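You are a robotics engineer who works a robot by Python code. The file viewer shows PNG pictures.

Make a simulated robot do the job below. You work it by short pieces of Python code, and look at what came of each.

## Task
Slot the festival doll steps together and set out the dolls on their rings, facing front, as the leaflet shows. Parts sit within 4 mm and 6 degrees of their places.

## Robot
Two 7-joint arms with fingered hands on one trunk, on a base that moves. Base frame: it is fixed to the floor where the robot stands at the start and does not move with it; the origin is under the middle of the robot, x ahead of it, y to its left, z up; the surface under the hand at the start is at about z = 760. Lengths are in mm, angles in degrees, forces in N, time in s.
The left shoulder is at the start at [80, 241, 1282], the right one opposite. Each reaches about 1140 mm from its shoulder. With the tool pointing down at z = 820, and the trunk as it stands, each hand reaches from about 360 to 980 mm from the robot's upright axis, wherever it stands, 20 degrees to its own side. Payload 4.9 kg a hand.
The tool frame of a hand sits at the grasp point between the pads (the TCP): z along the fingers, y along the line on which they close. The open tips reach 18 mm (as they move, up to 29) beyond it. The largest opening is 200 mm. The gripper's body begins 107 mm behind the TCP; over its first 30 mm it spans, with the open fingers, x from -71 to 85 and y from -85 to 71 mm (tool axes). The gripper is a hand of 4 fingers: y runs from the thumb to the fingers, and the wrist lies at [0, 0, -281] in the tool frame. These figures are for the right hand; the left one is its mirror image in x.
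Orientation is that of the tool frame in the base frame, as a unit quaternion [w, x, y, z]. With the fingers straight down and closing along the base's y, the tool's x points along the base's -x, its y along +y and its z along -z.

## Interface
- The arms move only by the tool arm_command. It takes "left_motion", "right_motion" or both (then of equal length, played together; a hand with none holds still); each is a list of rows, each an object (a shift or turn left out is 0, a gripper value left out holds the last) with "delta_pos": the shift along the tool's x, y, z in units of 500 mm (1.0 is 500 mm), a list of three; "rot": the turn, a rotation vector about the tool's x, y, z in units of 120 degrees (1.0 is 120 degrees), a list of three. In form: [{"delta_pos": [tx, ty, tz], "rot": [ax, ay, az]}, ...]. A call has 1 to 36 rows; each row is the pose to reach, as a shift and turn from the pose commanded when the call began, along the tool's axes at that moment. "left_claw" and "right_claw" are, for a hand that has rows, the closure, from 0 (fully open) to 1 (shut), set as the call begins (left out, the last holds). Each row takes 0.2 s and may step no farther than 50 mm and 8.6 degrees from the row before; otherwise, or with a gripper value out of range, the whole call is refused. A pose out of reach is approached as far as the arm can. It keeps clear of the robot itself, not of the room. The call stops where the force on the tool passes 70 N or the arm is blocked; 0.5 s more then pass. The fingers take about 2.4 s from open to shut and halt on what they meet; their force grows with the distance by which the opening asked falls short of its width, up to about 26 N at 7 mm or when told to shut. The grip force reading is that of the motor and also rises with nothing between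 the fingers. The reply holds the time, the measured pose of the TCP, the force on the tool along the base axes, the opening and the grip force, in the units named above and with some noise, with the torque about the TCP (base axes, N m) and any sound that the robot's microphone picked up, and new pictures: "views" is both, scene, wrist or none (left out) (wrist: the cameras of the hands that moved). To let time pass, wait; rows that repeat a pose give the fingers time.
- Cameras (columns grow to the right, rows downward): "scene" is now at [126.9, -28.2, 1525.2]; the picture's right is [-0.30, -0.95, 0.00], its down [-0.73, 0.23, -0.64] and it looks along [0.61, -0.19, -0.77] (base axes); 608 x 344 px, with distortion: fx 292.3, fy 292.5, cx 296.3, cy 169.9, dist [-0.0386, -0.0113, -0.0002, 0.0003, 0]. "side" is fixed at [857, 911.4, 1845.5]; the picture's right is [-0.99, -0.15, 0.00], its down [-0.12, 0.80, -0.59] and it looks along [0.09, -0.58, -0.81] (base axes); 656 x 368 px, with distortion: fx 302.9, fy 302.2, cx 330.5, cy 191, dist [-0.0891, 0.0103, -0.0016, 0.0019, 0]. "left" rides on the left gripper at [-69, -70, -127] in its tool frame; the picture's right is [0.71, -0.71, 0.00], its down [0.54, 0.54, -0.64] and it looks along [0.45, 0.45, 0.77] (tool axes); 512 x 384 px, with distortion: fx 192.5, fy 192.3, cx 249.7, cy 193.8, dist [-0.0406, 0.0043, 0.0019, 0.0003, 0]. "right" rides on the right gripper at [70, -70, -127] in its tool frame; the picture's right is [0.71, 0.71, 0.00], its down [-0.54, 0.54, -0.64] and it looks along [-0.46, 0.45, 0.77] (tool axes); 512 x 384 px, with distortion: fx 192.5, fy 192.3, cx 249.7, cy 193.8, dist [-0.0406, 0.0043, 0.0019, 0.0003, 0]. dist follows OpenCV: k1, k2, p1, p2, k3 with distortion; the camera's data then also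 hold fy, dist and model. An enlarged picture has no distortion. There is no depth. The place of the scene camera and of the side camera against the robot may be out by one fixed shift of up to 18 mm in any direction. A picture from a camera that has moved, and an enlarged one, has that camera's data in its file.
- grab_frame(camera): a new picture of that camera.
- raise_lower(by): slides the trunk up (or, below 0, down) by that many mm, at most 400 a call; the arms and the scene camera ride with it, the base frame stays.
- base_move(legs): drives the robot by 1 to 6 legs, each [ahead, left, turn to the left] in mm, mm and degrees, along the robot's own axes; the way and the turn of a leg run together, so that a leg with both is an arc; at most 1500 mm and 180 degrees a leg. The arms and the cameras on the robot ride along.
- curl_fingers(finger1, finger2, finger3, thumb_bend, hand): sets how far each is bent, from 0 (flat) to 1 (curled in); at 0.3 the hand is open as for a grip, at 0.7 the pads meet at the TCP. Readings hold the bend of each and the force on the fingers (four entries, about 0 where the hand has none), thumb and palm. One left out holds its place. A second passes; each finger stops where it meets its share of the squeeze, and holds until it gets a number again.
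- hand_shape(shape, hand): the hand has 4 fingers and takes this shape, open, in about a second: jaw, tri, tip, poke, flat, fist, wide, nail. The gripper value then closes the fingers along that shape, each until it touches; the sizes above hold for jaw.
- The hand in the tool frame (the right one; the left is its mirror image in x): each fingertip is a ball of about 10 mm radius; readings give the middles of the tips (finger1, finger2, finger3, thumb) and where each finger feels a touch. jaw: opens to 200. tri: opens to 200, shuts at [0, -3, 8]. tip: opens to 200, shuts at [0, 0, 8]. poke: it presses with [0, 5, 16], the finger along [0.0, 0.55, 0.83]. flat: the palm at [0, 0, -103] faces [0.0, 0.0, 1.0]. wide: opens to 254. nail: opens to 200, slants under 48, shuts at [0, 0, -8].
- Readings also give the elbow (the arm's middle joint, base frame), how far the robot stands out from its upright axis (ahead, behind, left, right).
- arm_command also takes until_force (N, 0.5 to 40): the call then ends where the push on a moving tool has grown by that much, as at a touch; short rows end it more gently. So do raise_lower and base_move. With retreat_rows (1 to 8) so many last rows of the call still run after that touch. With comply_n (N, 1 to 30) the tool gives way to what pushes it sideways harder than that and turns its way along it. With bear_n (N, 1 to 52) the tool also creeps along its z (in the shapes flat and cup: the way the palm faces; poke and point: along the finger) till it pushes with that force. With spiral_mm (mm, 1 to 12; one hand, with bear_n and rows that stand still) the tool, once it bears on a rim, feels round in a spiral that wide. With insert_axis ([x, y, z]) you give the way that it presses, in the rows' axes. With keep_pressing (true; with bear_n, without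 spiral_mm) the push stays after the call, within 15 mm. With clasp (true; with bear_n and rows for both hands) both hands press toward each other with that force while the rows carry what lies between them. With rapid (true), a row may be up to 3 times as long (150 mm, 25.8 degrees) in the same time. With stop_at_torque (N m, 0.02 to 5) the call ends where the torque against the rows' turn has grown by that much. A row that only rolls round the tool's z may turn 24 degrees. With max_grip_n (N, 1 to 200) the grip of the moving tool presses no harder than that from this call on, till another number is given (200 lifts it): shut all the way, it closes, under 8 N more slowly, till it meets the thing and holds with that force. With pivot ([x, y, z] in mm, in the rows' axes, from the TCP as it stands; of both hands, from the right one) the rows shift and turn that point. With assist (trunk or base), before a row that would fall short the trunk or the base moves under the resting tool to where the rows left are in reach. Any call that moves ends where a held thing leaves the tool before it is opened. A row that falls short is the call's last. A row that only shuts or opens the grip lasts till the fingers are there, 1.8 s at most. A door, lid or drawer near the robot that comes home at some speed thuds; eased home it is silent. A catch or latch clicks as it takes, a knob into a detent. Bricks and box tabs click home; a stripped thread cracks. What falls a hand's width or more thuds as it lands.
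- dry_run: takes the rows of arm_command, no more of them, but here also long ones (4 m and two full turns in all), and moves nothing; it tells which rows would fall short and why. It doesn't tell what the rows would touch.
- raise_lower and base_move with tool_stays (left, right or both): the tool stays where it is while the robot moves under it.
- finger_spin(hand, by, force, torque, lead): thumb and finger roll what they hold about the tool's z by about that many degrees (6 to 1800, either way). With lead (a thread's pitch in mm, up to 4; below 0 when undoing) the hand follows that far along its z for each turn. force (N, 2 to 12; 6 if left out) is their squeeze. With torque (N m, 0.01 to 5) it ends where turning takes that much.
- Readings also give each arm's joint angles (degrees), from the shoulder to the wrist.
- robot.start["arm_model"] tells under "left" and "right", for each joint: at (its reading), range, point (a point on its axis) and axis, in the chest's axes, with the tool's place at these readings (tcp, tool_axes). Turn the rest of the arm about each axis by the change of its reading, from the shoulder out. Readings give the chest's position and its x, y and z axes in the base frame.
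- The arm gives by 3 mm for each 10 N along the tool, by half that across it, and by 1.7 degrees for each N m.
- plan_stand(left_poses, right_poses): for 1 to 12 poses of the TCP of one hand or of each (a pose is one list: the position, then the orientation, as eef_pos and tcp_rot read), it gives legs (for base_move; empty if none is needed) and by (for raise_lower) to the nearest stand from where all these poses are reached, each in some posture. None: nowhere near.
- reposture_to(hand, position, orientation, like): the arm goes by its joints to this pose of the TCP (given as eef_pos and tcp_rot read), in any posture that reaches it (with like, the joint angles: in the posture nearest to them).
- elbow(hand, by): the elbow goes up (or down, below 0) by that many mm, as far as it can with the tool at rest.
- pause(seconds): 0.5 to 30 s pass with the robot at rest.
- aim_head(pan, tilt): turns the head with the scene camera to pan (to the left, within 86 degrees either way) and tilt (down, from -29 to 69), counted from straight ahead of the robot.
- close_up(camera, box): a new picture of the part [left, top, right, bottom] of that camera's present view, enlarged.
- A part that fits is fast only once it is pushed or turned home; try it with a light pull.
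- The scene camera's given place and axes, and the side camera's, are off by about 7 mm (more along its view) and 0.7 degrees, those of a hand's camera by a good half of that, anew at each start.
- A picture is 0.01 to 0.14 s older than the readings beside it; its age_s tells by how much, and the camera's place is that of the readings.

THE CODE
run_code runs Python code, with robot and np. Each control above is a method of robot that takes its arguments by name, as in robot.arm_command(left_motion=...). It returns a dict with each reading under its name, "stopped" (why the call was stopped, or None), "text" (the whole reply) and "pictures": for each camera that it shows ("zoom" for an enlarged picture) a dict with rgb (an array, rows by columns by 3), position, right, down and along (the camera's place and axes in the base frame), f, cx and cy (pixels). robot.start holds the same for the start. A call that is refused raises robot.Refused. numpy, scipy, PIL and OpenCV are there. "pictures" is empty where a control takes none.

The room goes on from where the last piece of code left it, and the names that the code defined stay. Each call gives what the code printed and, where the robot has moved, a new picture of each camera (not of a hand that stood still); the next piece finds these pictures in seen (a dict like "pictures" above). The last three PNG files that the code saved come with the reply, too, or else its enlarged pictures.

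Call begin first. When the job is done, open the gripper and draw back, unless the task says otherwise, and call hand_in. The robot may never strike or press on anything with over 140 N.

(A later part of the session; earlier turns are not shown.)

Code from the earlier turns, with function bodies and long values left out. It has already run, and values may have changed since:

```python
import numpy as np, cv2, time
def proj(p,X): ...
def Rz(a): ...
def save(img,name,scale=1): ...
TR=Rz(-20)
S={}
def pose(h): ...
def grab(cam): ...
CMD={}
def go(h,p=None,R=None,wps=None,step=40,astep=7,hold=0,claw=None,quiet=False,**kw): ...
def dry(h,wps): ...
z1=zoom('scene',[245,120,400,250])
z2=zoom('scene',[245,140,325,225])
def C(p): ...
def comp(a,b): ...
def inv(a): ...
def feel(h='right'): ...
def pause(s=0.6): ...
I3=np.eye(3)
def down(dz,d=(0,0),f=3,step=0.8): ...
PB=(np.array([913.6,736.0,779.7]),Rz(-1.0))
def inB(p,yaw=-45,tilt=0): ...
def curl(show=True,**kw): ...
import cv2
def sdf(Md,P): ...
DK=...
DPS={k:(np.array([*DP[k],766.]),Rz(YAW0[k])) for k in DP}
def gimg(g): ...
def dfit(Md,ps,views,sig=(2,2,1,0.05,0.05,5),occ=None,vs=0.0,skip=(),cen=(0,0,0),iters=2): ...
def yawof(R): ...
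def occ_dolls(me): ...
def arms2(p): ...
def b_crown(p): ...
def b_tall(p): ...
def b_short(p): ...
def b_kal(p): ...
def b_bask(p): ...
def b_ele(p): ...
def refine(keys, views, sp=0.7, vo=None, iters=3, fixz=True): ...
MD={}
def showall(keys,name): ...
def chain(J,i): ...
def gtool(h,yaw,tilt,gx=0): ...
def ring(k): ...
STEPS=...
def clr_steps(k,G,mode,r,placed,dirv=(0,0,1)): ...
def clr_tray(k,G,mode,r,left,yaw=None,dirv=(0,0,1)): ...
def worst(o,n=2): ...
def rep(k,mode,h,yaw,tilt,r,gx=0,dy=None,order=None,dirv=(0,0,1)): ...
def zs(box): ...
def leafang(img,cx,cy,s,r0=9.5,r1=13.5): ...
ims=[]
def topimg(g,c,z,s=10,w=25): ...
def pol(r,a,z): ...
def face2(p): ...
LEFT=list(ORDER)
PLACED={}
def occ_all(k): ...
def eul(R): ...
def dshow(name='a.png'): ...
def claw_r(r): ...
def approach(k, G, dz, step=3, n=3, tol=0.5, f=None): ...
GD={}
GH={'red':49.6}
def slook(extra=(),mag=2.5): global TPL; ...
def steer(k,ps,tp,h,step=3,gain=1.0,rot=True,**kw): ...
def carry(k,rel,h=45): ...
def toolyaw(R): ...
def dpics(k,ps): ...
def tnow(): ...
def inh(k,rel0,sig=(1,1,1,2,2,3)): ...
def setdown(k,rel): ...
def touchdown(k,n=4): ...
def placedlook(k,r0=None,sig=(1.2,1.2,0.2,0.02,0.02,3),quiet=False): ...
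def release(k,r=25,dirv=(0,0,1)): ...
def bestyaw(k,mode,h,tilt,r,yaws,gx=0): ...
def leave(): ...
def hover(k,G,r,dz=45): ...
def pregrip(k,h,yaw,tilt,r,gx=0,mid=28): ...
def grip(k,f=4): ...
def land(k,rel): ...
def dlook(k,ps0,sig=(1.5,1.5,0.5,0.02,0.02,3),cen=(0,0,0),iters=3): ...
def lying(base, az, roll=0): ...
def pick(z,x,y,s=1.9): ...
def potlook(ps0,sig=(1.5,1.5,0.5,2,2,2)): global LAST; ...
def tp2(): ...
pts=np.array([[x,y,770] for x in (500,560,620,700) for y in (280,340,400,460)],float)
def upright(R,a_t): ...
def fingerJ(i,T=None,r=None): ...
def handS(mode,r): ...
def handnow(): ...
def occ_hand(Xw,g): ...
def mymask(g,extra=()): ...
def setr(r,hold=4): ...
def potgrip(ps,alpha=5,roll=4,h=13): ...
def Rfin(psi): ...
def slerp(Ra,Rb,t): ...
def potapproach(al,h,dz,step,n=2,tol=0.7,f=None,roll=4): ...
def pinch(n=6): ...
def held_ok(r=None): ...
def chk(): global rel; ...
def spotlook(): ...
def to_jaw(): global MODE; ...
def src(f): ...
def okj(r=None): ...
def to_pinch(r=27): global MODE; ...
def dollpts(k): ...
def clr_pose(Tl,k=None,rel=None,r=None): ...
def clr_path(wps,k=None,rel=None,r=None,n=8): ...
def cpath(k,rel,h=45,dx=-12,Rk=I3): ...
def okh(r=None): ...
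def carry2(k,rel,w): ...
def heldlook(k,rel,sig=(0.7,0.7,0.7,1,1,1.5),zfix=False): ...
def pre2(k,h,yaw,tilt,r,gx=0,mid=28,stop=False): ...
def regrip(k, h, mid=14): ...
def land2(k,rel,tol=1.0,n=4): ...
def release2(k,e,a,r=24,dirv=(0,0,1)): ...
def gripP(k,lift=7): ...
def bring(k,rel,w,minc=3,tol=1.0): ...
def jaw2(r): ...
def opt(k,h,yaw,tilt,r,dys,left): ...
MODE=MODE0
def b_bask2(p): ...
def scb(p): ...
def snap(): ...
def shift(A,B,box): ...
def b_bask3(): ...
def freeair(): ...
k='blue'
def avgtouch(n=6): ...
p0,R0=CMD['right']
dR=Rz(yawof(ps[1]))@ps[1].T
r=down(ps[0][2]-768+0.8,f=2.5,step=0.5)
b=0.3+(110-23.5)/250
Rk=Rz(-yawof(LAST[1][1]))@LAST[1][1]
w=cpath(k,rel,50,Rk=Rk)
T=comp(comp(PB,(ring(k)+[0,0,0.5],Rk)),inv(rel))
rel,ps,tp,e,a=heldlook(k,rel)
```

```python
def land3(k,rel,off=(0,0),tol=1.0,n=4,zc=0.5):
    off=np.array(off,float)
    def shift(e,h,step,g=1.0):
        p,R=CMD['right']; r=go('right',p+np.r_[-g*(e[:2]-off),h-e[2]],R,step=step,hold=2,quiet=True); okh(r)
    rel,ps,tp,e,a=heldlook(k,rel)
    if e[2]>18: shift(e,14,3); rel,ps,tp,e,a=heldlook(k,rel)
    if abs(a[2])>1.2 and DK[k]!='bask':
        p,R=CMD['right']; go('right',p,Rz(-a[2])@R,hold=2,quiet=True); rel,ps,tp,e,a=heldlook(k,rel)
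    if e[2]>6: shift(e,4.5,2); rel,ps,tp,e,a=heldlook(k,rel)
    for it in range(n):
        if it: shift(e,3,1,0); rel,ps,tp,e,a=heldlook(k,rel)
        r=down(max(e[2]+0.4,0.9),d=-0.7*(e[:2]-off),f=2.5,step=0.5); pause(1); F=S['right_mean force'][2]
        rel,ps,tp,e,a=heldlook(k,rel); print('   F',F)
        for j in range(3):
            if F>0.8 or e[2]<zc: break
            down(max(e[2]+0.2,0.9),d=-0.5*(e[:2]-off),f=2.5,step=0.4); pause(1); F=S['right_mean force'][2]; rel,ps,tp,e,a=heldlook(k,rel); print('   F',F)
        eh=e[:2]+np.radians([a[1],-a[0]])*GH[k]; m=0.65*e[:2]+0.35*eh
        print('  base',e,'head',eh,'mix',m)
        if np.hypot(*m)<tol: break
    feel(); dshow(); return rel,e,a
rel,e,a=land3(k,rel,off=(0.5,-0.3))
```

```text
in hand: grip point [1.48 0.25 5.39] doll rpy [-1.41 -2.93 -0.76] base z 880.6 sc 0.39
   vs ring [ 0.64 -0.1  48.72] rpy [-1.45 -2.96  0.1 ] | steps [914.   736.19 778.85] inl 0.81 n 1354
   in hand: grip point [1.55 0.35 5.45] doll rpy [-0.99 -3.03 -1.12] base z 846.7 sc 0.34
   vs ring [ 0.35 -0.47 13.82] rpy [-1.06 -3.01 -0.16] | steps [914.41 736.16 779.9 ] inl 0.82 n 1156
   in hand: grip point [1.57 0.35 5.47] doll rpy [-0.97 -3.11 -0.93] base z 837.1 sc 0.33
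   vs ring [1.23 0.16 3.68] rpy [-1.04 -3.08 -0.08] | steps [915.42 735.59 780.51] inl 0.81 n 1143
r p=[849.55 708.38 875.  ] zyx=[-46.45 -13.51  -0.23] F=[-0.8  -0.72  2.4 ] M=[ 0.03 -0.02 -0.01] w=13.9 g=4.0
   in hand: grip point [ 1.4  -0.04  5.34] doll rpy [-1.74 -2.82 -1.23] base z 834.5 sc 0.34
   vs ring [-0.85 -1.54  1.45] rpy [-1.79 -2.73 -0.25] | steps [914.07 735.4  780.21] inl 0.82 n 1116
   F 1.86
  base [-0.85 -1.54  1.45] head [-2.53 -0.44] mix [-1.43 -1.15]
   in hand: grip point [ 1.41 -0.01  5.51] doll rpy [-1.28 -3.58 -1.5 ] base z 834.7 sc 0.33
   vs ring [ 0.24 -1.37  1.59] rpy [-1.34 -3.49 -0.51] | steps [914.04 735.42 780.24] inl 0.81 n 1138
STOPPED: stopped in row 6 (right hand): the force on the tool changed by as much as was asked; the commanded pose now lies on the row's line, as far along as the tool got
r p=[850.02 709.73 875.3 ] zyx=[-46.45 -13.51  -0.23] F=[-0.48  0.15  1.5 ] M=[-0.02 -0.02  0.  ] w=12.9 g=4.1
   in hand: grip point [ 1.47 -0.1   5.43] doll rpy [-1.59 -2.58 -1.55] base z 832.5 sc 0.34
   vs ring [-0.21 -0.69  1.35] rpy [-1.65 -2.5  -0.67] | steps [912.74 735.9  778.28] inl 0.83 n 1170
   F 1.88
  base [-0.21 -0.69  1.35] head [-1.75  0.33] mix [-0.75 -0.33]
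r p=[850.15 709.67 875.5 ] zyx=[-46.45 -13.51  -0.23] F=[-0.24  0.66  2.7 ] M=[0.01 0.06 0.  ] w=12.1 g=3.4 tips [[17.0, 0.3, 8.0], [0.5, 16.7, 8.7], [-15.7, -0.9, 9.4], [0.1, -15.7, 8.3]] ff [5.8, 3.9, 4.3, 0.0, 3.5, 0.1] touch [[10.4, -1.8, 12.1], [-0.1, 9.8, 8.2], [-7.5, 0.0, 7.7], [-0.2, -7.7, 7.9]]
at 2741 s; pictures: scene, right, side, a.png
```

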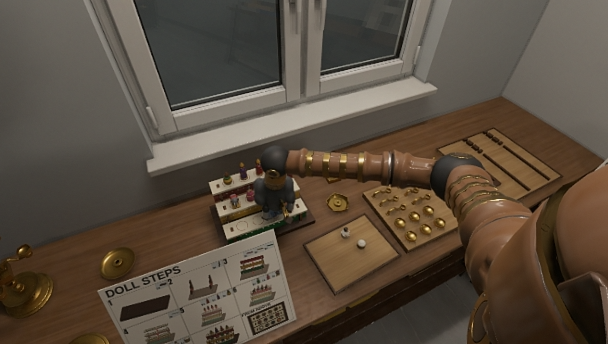

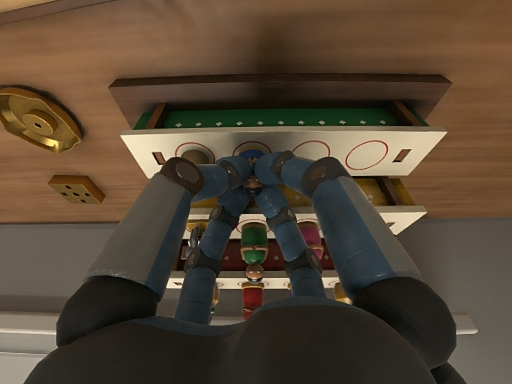

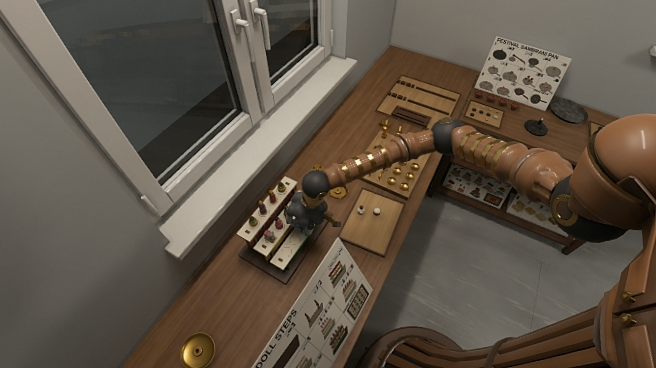

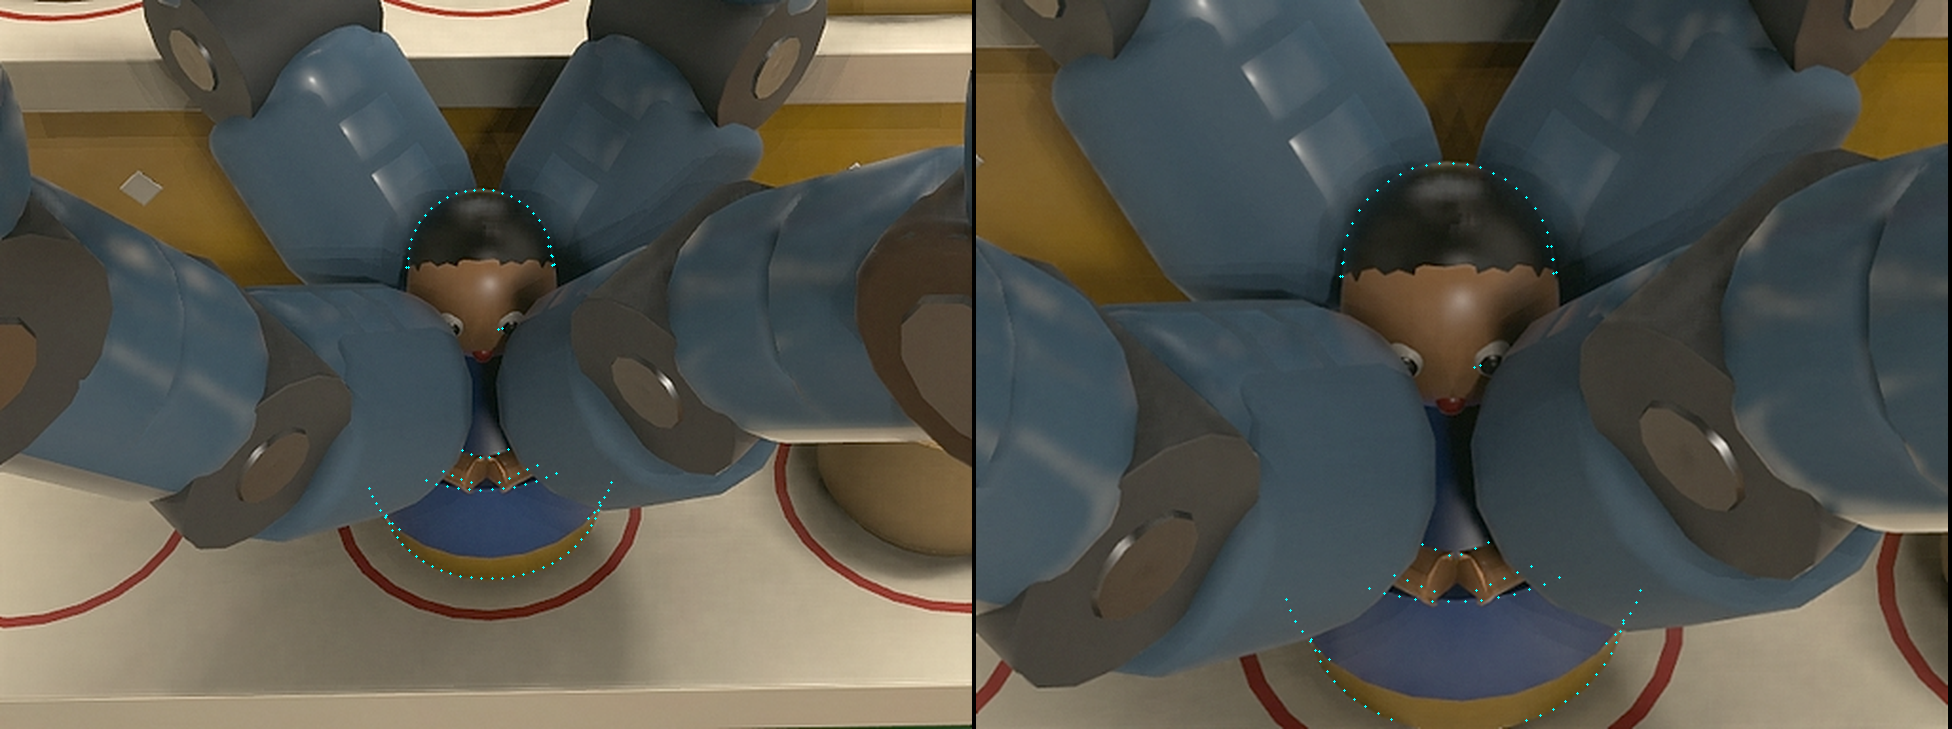

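```python
release2(k,np.r_[e[:2],0],a,23)
```

```text
r p=[849.36 708.32 874.4 ] zyx=[-46.59 -13.43  -0.11] F=[0.38 0.14 0.2 ] M=[-0.    0.03 -0.02] w=20.3 g=0.1 tips [[24.9, -0.2, 8.2], [-0.1, 25.5, 7.8], [-25.4, -0.3, 9.0], [0.3, -24.3, 7.9]] ff [0.1, 0.1, 0.0, 0.1, 0.0, 0.0] touch None
r p=[849.36 708.32 874.4 ] zyx=[-46.59 -13.43  -0.11] F=[ 0.32  0.01 -0.1 ] M=[-0.   -0.02  0.  ] w=25.3 g=0.1 tips [[23.3, 0.5, 8.3], [-0.3, 22.5, 8.1], [-22.3, -0.2, 9.2], [0.6, -22.4, 7.9]] ff [0.0, 0.0, 0.0, 0.0, 0.1, 0.0] touch None
PLACED blue off ring [-0.44 -0.16] (dz 0.1) yaw -0.8 sc 0.46 inl 0.80
PLACED blue off ring [-0.22 -0.09] (dz 0.1) yaw -0.4 sc 0.57 inl 0.81
at 2751 s; pictures: scene, right, side, a.png
```

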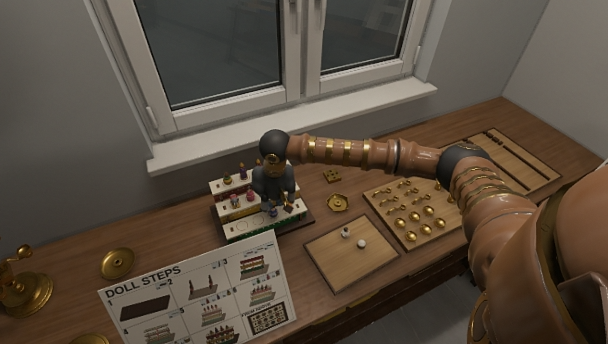

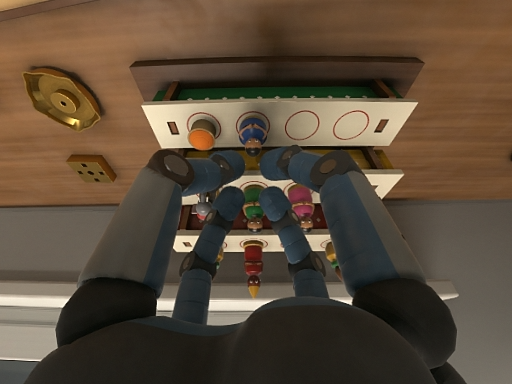

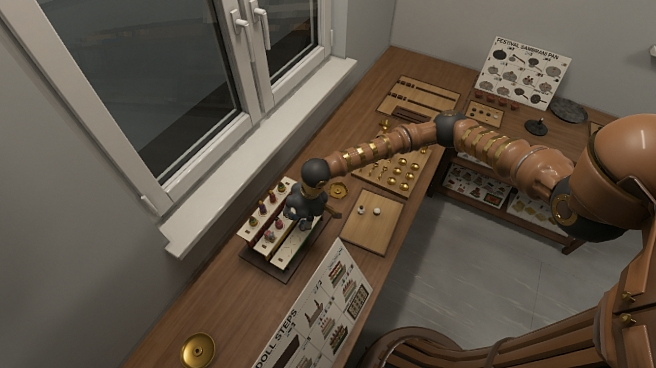

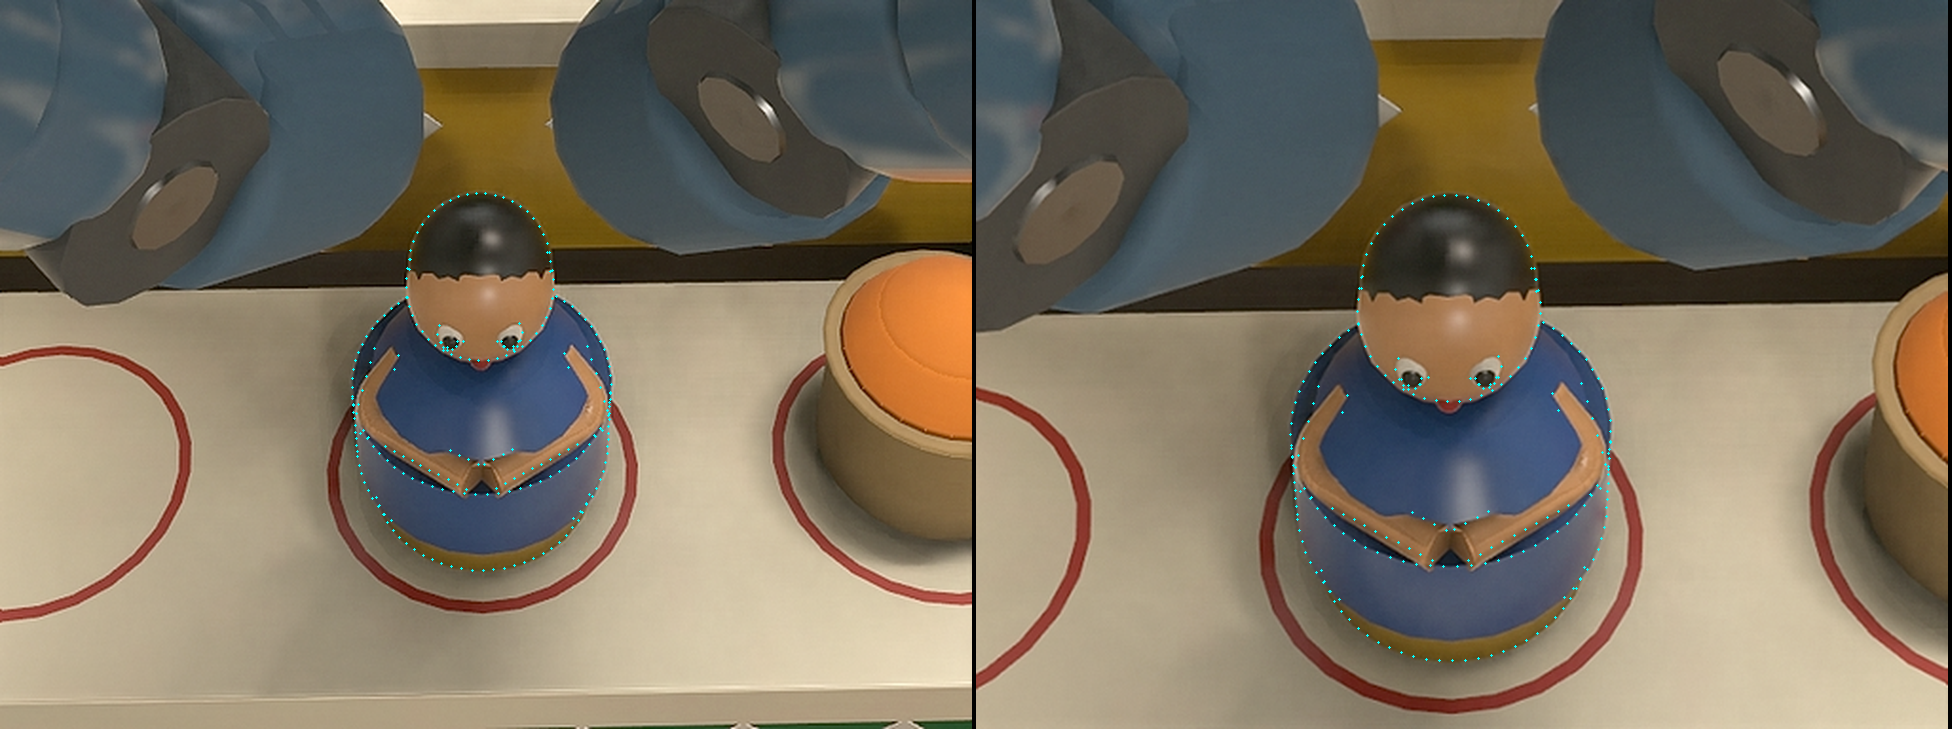

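```python
r1=robot.close_up(camera='scene',box=[220,150,340,250]); r2=robot.close_up(camera='side',box=[270,170,400,290])
z1=C(r1['pictures']['zoom']); z2=C(r2['pictures']['zoom'])
pT,RT=pose('right'); cam=pT+RT@np.array([70,-70,-127.]); print('cam',cam)
pts=np.array([cam,[714,768,1024],[527,768,760],[714,900,1024]])
ims=[]
for z in (z1,z2):
    im=cv2.resize(z['rgb'],None,fx=1.6,fy=1.6,interpolation=cv2.INTER_CUBIC); uv=proj(z,pts); print(im.shape,uv*1.6,'mm/px at cam',np.linalg.norm(cam-z['position'])/z['f']/1.6)
    for u in uv*1.6: cv2.circle(im,(int(u[0]),int(u[1])),3,(0,255,255),-1)
    ims.append(im)
save(ims[0],'a.png'); save(ims[1],'b.png')
```

```text
Traceback (most recent call last):
  File "code228", line 2, in <module>
    z1=C(r1['pictures']['zoom']); z2=C(r2['pictures']['zoom'])
KeyError: 'cam'
at 2751 s; pictures: 4527_zoom.png, 4528_zoom.png
```

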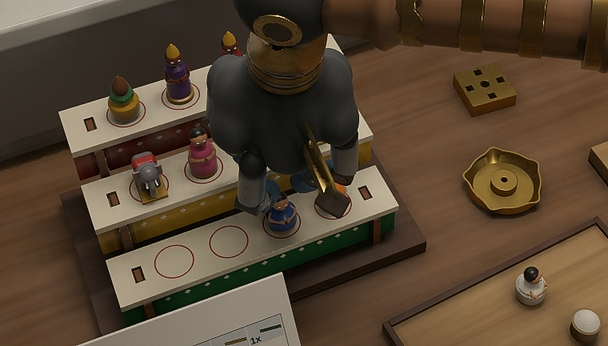

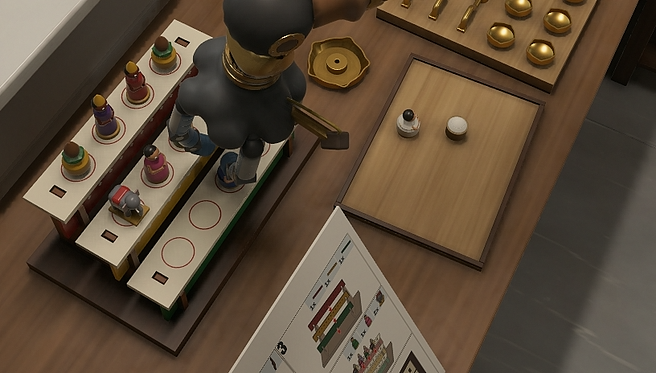

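```python
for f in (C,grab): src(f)
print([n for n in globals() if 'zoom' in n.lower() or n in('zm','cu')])
def cz(cam,box):
    z=robot.close_up(camera=cam,box=box)['pictures']['zoom']; z=dict(z); z['cam']=cam; return C(z)
z1=cz('scene',[225,165,325,245]); z2=cz('side',[280,185,380,265])
pT,RT=pose('right'); cam=pT+RT@np.array([70,-70,-127.]); print('cam',cam)
pts=np.array([cam,[714,768,1024],[527,768,760],[714,900,1024]])
ims=[]
for z in (z1,z2):
    im=cv2.resize(z['rgb'],None,fx=2,fy=2,interpolation=cv2.INTER_CUBIC); uv=proj(z,pts); print(im.shape,uv*2,'mm/px at cam',np.linalg.norm(cam-z['position'])/z['f']/2)
    for u in uv*2: cv2.circle(im,(int(u[0]),int(u[1])),3,(0,255,255),-1)
    ims.append(im)
save(ims[0],'a.png'); save(ims[1],'b.png')
```

```text
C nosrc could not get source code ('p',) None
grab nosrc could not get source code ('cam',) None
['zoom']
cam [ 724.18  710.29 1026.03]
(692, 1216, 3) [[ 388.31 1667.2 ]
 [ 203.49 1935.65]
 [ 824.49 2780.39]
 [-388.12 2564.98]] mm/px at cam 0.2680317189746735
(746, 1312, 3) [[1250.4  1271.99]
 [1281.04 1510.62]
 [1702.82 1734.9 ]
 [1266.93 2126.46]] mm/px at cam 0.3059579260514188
at 2751 s; pictures: a.png, b.png
```

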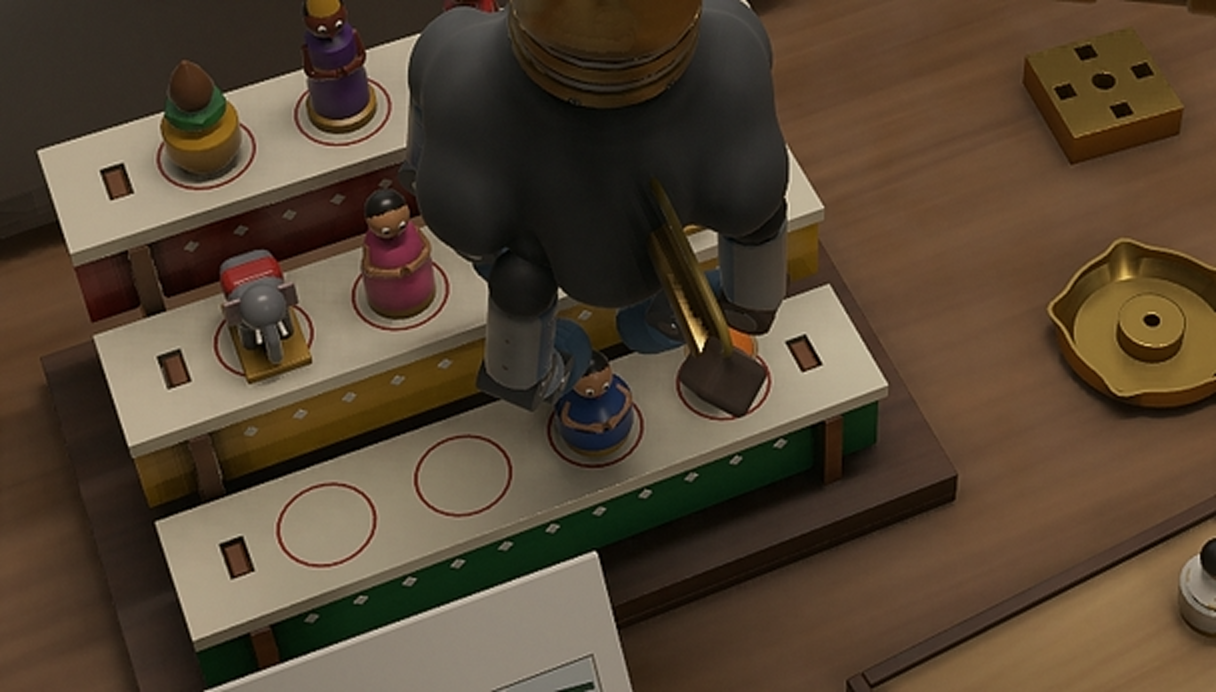

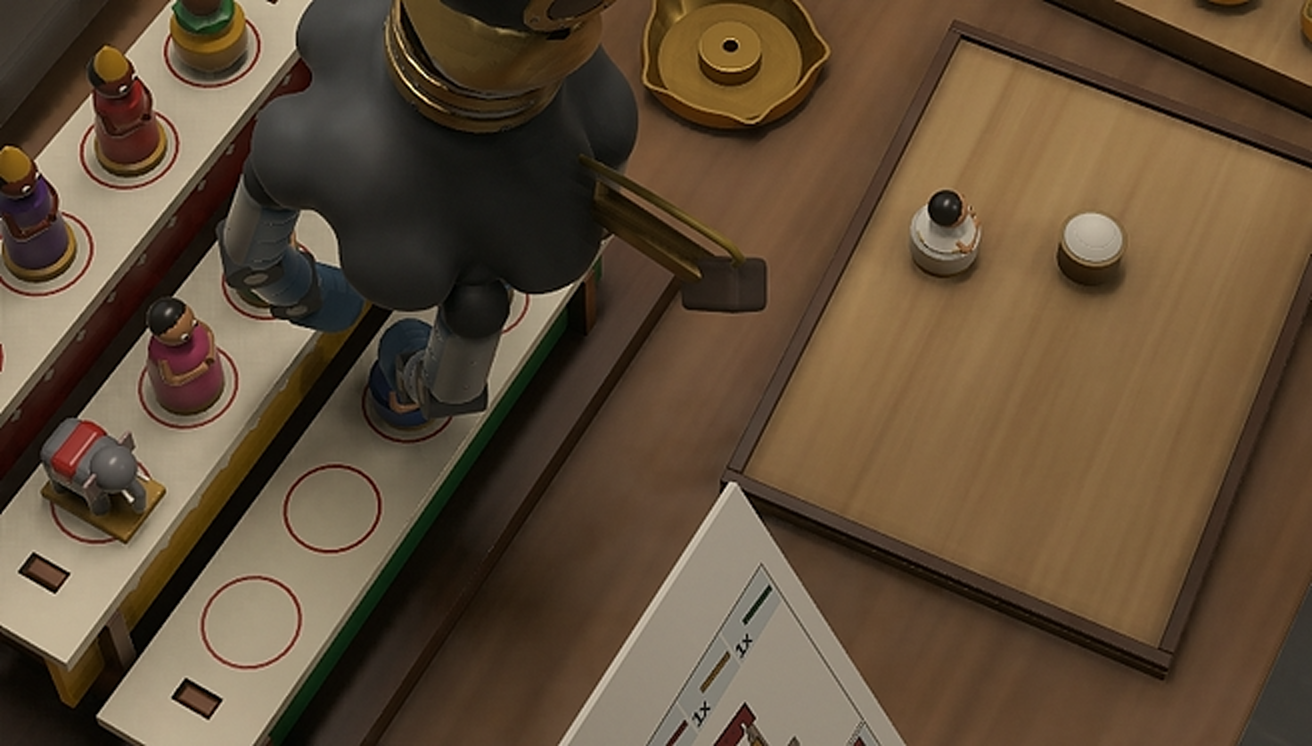

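```python
def rawz(cam,box): return robot.close_up(camera=cam,box=box)['pictures']['zoom']
a1=rawz('scene',[225,165,325,245]); a2=rawz('side',[280,185,380,265])
def ray(z,u,v): 
    d=np.array(z['along'])+np.array(z['right'])*(u/2-.25-z['cx'])/z['f']+np.array(z['down'])*(v/2-.25-z['cy'])/z['f']; return np.array(z['position'],float),d/np.linalg.norm(d)
def tri2(A,B):
    M=np.zeros((3,3)); b=np.zeros(3)
    for o,d in (A,B): P=np.eye(3)-np.outer(d,d); M+=P; b+=P@o
    x=np.linalg.solve(M,b); return x,np.linalg.norm(np.cross(x-A[0],A[1]))
H,e1=tri2(ray(a1,727,378),ray(a2,725,285)); L,e2=tri2(ray(a1,597,552),ray(a2,733,483))
R1,e3=tri2(ray(a1,463,475),ray(a2,333,508)); R2,e4=tri2(ray(a1,326,524),ray(a2,251,622))
print(H,e1,L,e2,R1,e3,R2,e4)
t1=comp(PB,(ring('white'),I3))[0]; t2=comp(PB,(ring('wbask'),I3))[0]
ang=np.degrees(np.arctan2(*(t2-t1)[[1,0]])-np.arctan2(*(R2-R1)[[1,0]])); print('angle',ang,np.linalg.norm(R2-R1))
pb=np.array(S['right_eef_pos']) if 'right_eef_pos' in S else None; print([k_ for k_ in S if k_.startswith('right')][:8])
import types; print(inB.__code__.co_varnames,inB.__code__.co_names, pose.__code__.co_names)
```

```text
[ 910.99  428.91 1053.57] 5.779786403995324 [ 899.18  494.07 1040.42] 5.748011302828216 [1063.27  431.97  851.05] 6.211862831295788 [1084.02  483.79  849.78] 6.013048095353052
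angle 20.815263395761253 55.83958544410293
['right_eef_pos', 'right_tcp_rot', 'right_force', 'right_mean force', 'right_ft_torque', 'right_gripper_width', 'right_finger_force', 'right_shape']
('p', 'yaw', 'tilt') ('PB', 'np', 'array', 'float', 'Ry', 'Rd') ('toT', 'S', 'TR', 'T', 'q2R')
at 2751 s; pictures: 4531_zoom.png, 4532_zoom.png
```

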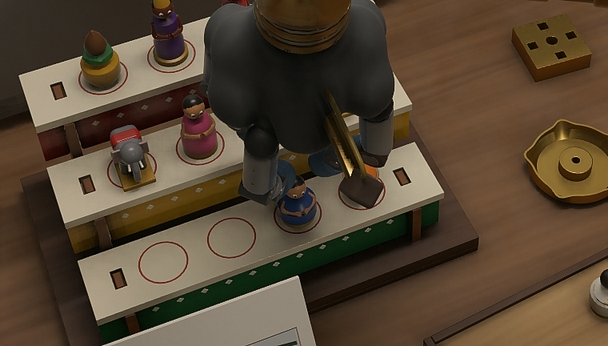

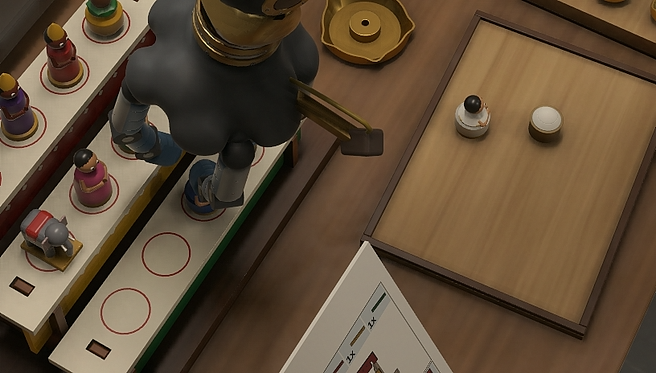

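```python
rot=TR if np.shape(TR)==(3,3) else None; print(TR)
Rbt=Rz(ang); cv=lambda x: Rbt@(x-R1)+t1
Ht=cv(H); Lt=cv(L); print('housing',Ht,'camera',cam,'in tool',RT.T@(Ht-pT)); print('leaflet corner',Lt)
# top edge direction: intersect the side ray with the corner's height
for z,(u,v) in ((a1,(205,690)),(a2,(560,743))):
    o,d=ray(z,u,v); o2,d2=ray(z,*((597,552) if z is a1 else (733,483)))
    X=o+d*(L[2]-o[2])/d[2]; X0=o2+d2*(L[2]-o2[2])/d2[2]; dd=Rbt@(X-X0); print(dd,np.degrees(np.arctan2(dd[0],dd[1])))
```

```text
[[ 0.94  0.34  0.  ]
 [-0.34  0.94 -0.  ]
 [-0.    0.    1.  ]]
housing [ 710.38  708.27 1035.22] camera [ 724.18  710.29 1026.03] in tool [  76.28  -79.59 -139.14]
leaflet corner [ 676.19  764.98 1022.07]
[  2.48 118.65   0.  ] 1.1961828728166677
[  3.39 102.28   0.  ] 1.8979735272506062
at 2751 s; pictures: none, as the robot has not moved
```

```python
def sd_leaf(W):
    V=np.array([[527,760],[676,1024],[680,1024],[716,760]],float); Q=W[:,[0,2]]; d=np.full(len(W),1e9); ins=np.ones(len(W),bool)
    for a_,b_ in zip(V,np.roll(V,-1,0)):
        e_=b_-a_; t=np.clip((Q-a_)@e_/(e_@e_),0,1); d=np.minimum(d,np.linalg.norm(Q-a_-t[:,None]*e_,axis=1)); ins&=(e_[0]*(Q[:,1]-a_[1])-e_[1]*(Q[:,0]-a_[0]))<0
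    d[ins]=0; return np.hypot(d,np.maximum(763-W[:,1],0))
def clr_pose(Tl,k=None,rel=None,r=None):
    P,Rr=handnow() if r is None else handS(MODE,r)
    B=np.array([[x,y,z] for x in(-45,0,45) for y in(-45,0,45) for z in(-135,-170)]+[[76,-80,-139]],float); P=np.r_[P,B]; Rr=np.r_[Rr,[28]*(len(B)-1),16]
    if k: Q=dollpts(k)@rel[1].T+rel[0]; P=np.r_[P,Q]; Rr=np.r_[Rr,np.zeros(len(Q))]
    W=P@Tl[1].T+Tl[0]; Pb=(W-PB[0])@PB[1]; o={'steps':(sdf(STEPS,Pb)-Rr).min(),'floor':(W[:,2]-Rr).min()-773}
    for q in PLACED:
        if q!=k: o[q]=(sdf(MD[q],Pb-ring(q))-Rr).min()
    for q in LEFT:
        if q!=k: o[q]=(sdf(MD[q],(W-DPS[q][0])@DPS[q][1])-Rr).min()
    o['leaflet']=(sd_leaf(W)-Rr).min()
    return o
print(sd_leaf(np.array([[650,800,900.],[740,800,1022],[676,700,1022]])))
freeair()
k='wbask'; DPS[k]=(np.r_[DPS[k][0][:2],768],Rz(-5)); GD[k]=gtool(19.3,-90,11.5); GH[k]=19.3; T=comp(DPS[k],GD[k]); go('right',[700,510,1010],T[1],step=22,hold=1,quiet=True)
to_pinch(28); hover(k,GD[k],28,60)
ok=approach(k,GD[k],30,step=5,n=2,tol=1.0); feel(); dshow()
print(worst(clr_tray(k,GD[k],'pinch',28,['white']),3), 'thumb tip', T[0]+T[1]@np.array([0,-152,-20]))
```

```text
[ 0.   59.18 63.  ]
leaving green 23.3 blue 29.9 eleB 31.8
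[0.62, 1.0, 0.62, 0.11]
r p=[ 700.29  509.75 1008.6 ] zyx=[-95.17 -11.38  -1.23] F=[ 0.7  -0.17  0.1 ] M=[-0.    0.03  0.01] w=142.7 g=0.0 tips [[31.3, -0.1, 7.7], [0.0, -26.0, -57.3], [-30.5, 0.5, 8.7], [0.3, -152.0, -19.8]] ff [0.1, 0.0, 0.0, 0.0, 0.0, 0.0] touch None
r p=[646.25 475.19 858.9 ] zyx=[-95.17 -11.38  -1.23] F=[-0.85  0.01 -0.1 ] M=[ 0.01 -0.01  0.01] w=142.7 g=0.0
joints [99.3, 57.8, -113.5, 118.5, 44.6, -77.9, 32.9]
   wbask at [646.83 472.8  767.81] yaw -5.0 sc 0.49 tool err [ -0.29  -1.41 -32.08] [ 0.14 -0.01  0.09]
   wbask at [647.67 471.66 767.79] yaw -5.0 sc 0.45 tool err [ 0.98  0.45 -0.06] [0.08 0.01 0.05]
r p=[645.59 472.61 824.8 ] zyx=[-95.17 -11.38  -1.23] F=[-0.15 -0.48  0.8 ] M=[0.07 0.02 0.  ] w=142.7 g=0.0 tips [[29.1, -0.4, 8.0], [0.0, -26.0, -57.3], [-30.5, 0.5, 8.7], [0.3, -152.0, -19.8]] ff [0.0, 0.1, 0.0, 0.0, 0.0, 0.0] touch None
floor 5.9 white 29.4 thumb tip [493.1  485.57 784.43]
at 2791 s; pictures: scene, right, side, a.png
```

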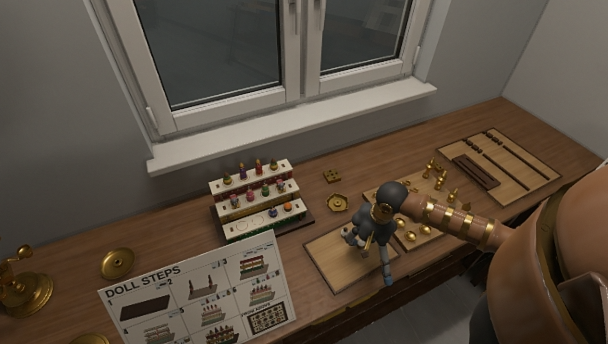

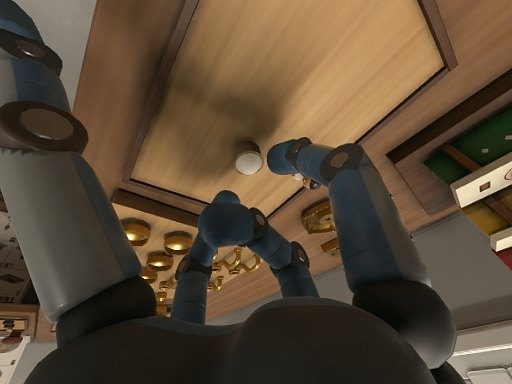

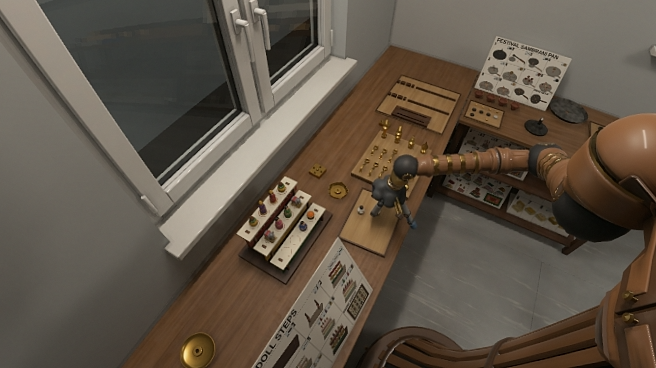

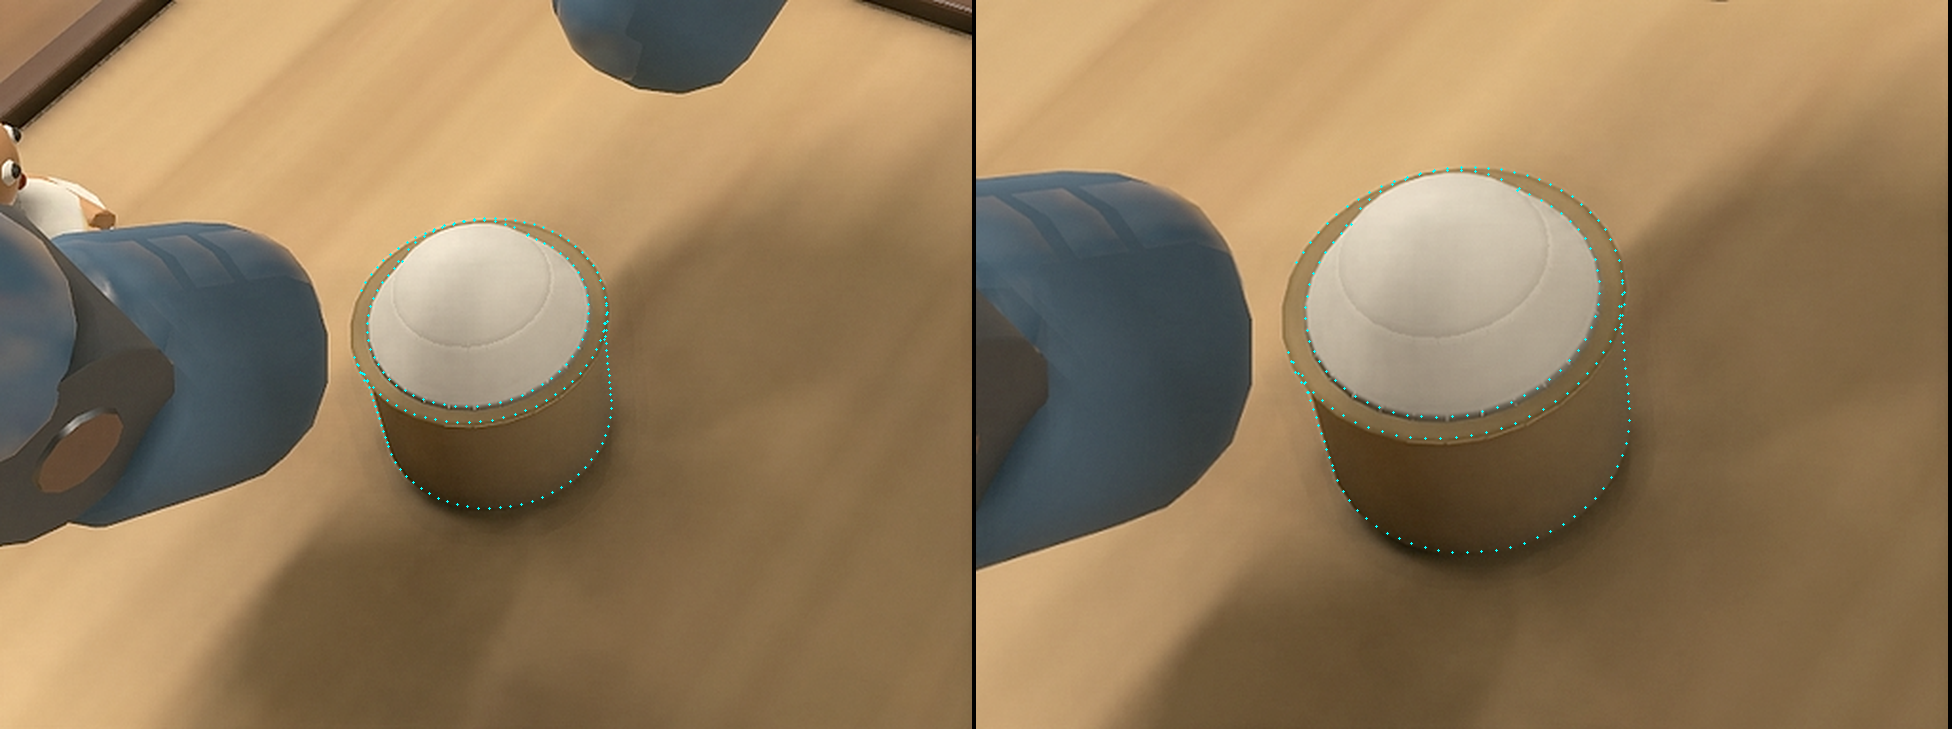

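```python
ok=approach(k,GD[k],13,step=3,n=2,tol=1.0,f=4) and approach(k,GD[k],0,step=1.2,n=4,tol=0.6,f=3); assert ok
feel(); rel=gripP(k)
```

```text
wbask at [647.66 471.63 767.73] yaw -5.0 sc 0.45 tool err [  0.97   0.43 -17.13] [0.08 0.01 0.05]
   wbask at [647.21 472.22 767.96] yaw -5.0 sc 0.44 tool err [-0.59 -0.53 -0.03] [ 0.14 -0.09  0.05]
   wbask at [647.19 472.26 768.01] yaw -5.0 sc 0.45 tool err [ -0.62  -0.48 -12.97] [ 0.14 -0.09  0.05]
   wbask at [646.81 472.09 767.94] yaw -5.0 sc 0.45 tool err [ 0.44 -0.62  0.92] [ 0.15 -0.01  0.22]
   wbask at [647.66 472.59 767.43] yaw -5.0 sc 0.42 tool err [-0.46  0.78  0.49] [ 0.16 -0.07  0.19]
   wbask at [647.71 472.53 767.4 ] yaw -5.0 sc 0.43 tool err [-0.4   0.71  0.47] [ 0.16 -0.08  0.19]
   wbask at [645.85 472.56 768.03] yaw -5.0 sc 0.43 tool err [ 0.7  -0.38 -0.14] [ 0.15 -0.11  0.05]
r p=[646.12 472.91 795.2 ] zyx=[-95.16 -11.45  -1.13] F=[ 0.29 -0.21 -0.2 ] M=[-0.03 -0.01 -0.01] w=142.7 g=0.1 tips [[29.1, -0.4, 8.0], [0.0, -26.0, -57.3], [-30.5, 0.5, 8.7], [0.3, -152.0, -19.8]] ff [0.0, 0.1, 0.0, 0.0, 0.0, 0.0] touch None
   [23.5, 0.0, 11.8] [-21.9, 0.7, 11.3] [2.2, 0.0, 2.4, 0.1, 0.1, 0.0] [0.2, -0.5, 1.6]
   [23.5, 0.0, 11.8] [-21.9, 0.7, 11.3] [2.2, 0.1, 2.3, 0.1, 0.0, 0.0] [-0.1, 0.7, 0.7]
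   [23.5, 0.0, 11.8] [-21.9, 0.7, 11.3] [2.3, 0.0, 2.3, 0.1, 0.0, 0.0] [-0.2, 0.4, 0.6]
r p=[646.12 472.91 795.7 ] zyx=[-95.33 -11.37  -1.24] F=[-0.32  0.31  0.6 ] M=[ 0.01 -0.03 -0.02] w=141.4 g=2.2 tips [[23.5, 0.0, 11.8], [0.0, -26.0, -57.3], [-21.9, 0.7, 11.3], [0.3, -152.0, -19.8]] ff [2.3, 0.0, 2.3, 0.1, 0.0, 0.0] touch [[14.7, -1.4, 10.7], None, [-13.9, 0.8, 11.1], None]
r p=[644.54 475.2  803.1 ] zyx=[-95.23 -11.37  -1.23] F=[-0.08  0.5   0.3 ] M=[-0.03 -0.04  0.  ] w=141.0 g=1.7 tips [[23.5, 0.0, 11.8], [0.0, -26.0, -57.3], [-21.9, 0.7, 11.3], [0.3, -152.0, -19.8]] ff [2.0, 0.0, 2.0, 0.1, 0.0, 0.0] touch [[14.9, -1.4, 11.1], None, [-14.2, 1.6, 10.4], None]
   in hand: grip point [0.94 0.34 8.73] doll rpy [-0.96 -0.76 -5.13] base z 776.2 sc 0.46
   in hand: grip point [0.92 0.33 8.71] doll rpy [-1.1  -0.72 -5.12] base z 776.2 sc 0.46
at 2811 s; pictures: scene, right, side, a.png
```

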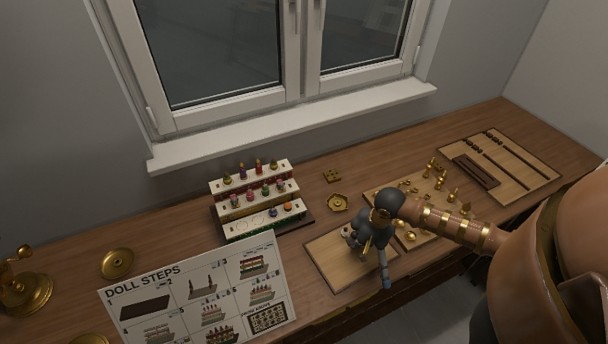

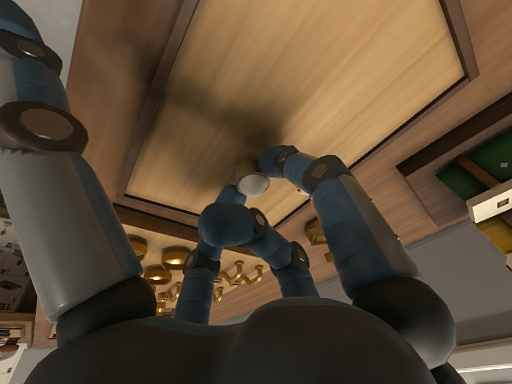

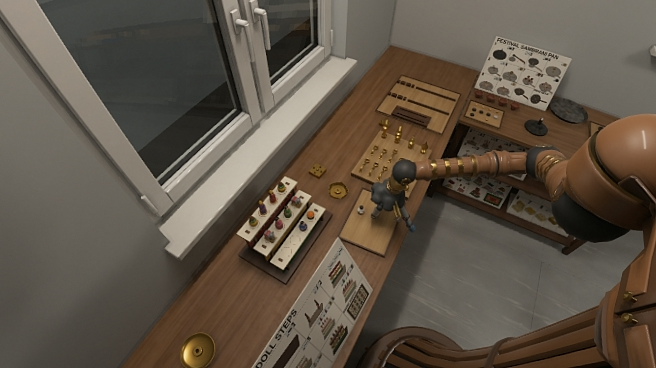

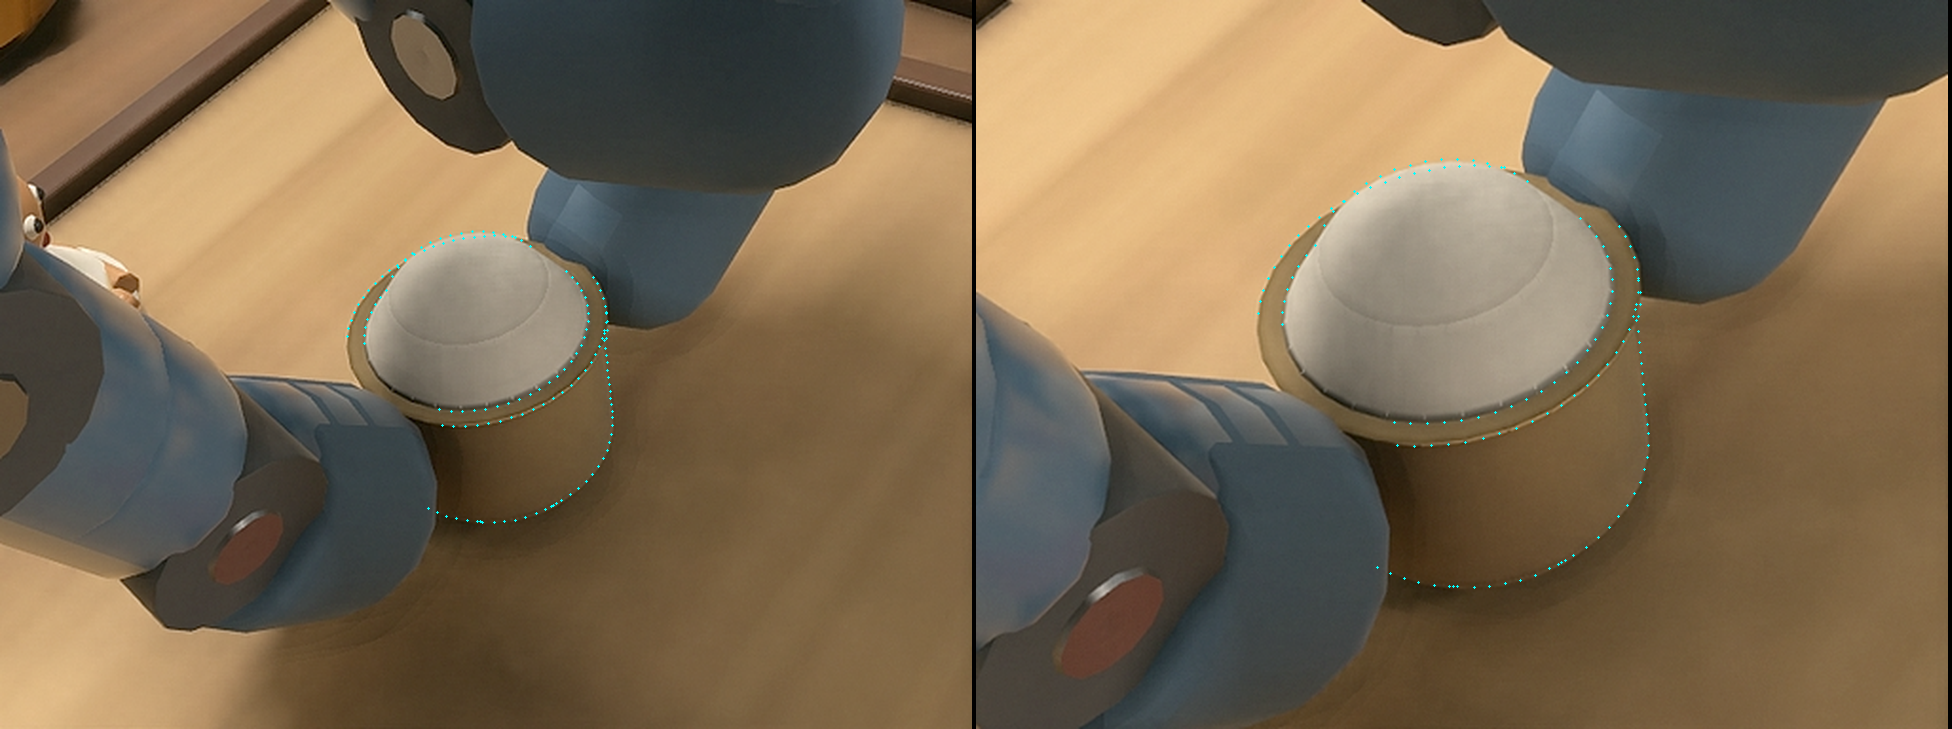

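```python
p0,R0=CMD['right']; r=go('right',p0-[0,0,4.5],R0,step=0.8,hold=2,quiet=True); held_ok(r)
curl(thumb_bend=0.14); pause(3); feel(); held_ok()
rel,ps,tool=inh(k,rel,sig=(0.5,0.5,0.5,1,1,1)); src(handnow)
```

```text
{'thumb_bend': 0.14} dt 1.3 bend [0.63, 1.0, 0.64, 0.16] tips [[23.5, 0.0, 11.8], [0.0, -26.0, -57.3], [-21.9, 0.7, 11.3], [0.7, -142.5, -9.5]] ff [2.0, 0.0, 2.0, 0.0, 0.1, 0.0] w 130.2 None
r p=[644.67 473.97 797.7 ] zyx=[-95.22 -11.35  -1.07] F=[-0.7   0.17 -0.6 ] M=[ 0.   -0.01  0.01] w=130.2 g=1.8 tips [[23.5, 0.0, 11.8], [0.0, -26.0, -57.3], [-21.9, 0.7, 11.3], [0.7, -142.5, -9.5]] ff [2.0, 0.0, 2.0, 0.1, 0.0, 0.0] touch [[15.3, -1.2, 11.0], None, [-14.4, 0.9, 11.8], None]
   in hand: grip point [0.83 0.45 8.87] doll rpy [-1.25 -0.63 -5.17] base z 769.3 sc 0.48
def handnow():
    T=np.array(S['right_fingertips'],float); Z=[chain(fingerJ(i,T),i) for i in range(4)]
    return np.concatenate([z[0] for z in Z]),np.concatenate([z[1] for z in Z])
at 2817 s; pictures: scene, right, side, 4619_zoom.png, 4620_zoom.png
```

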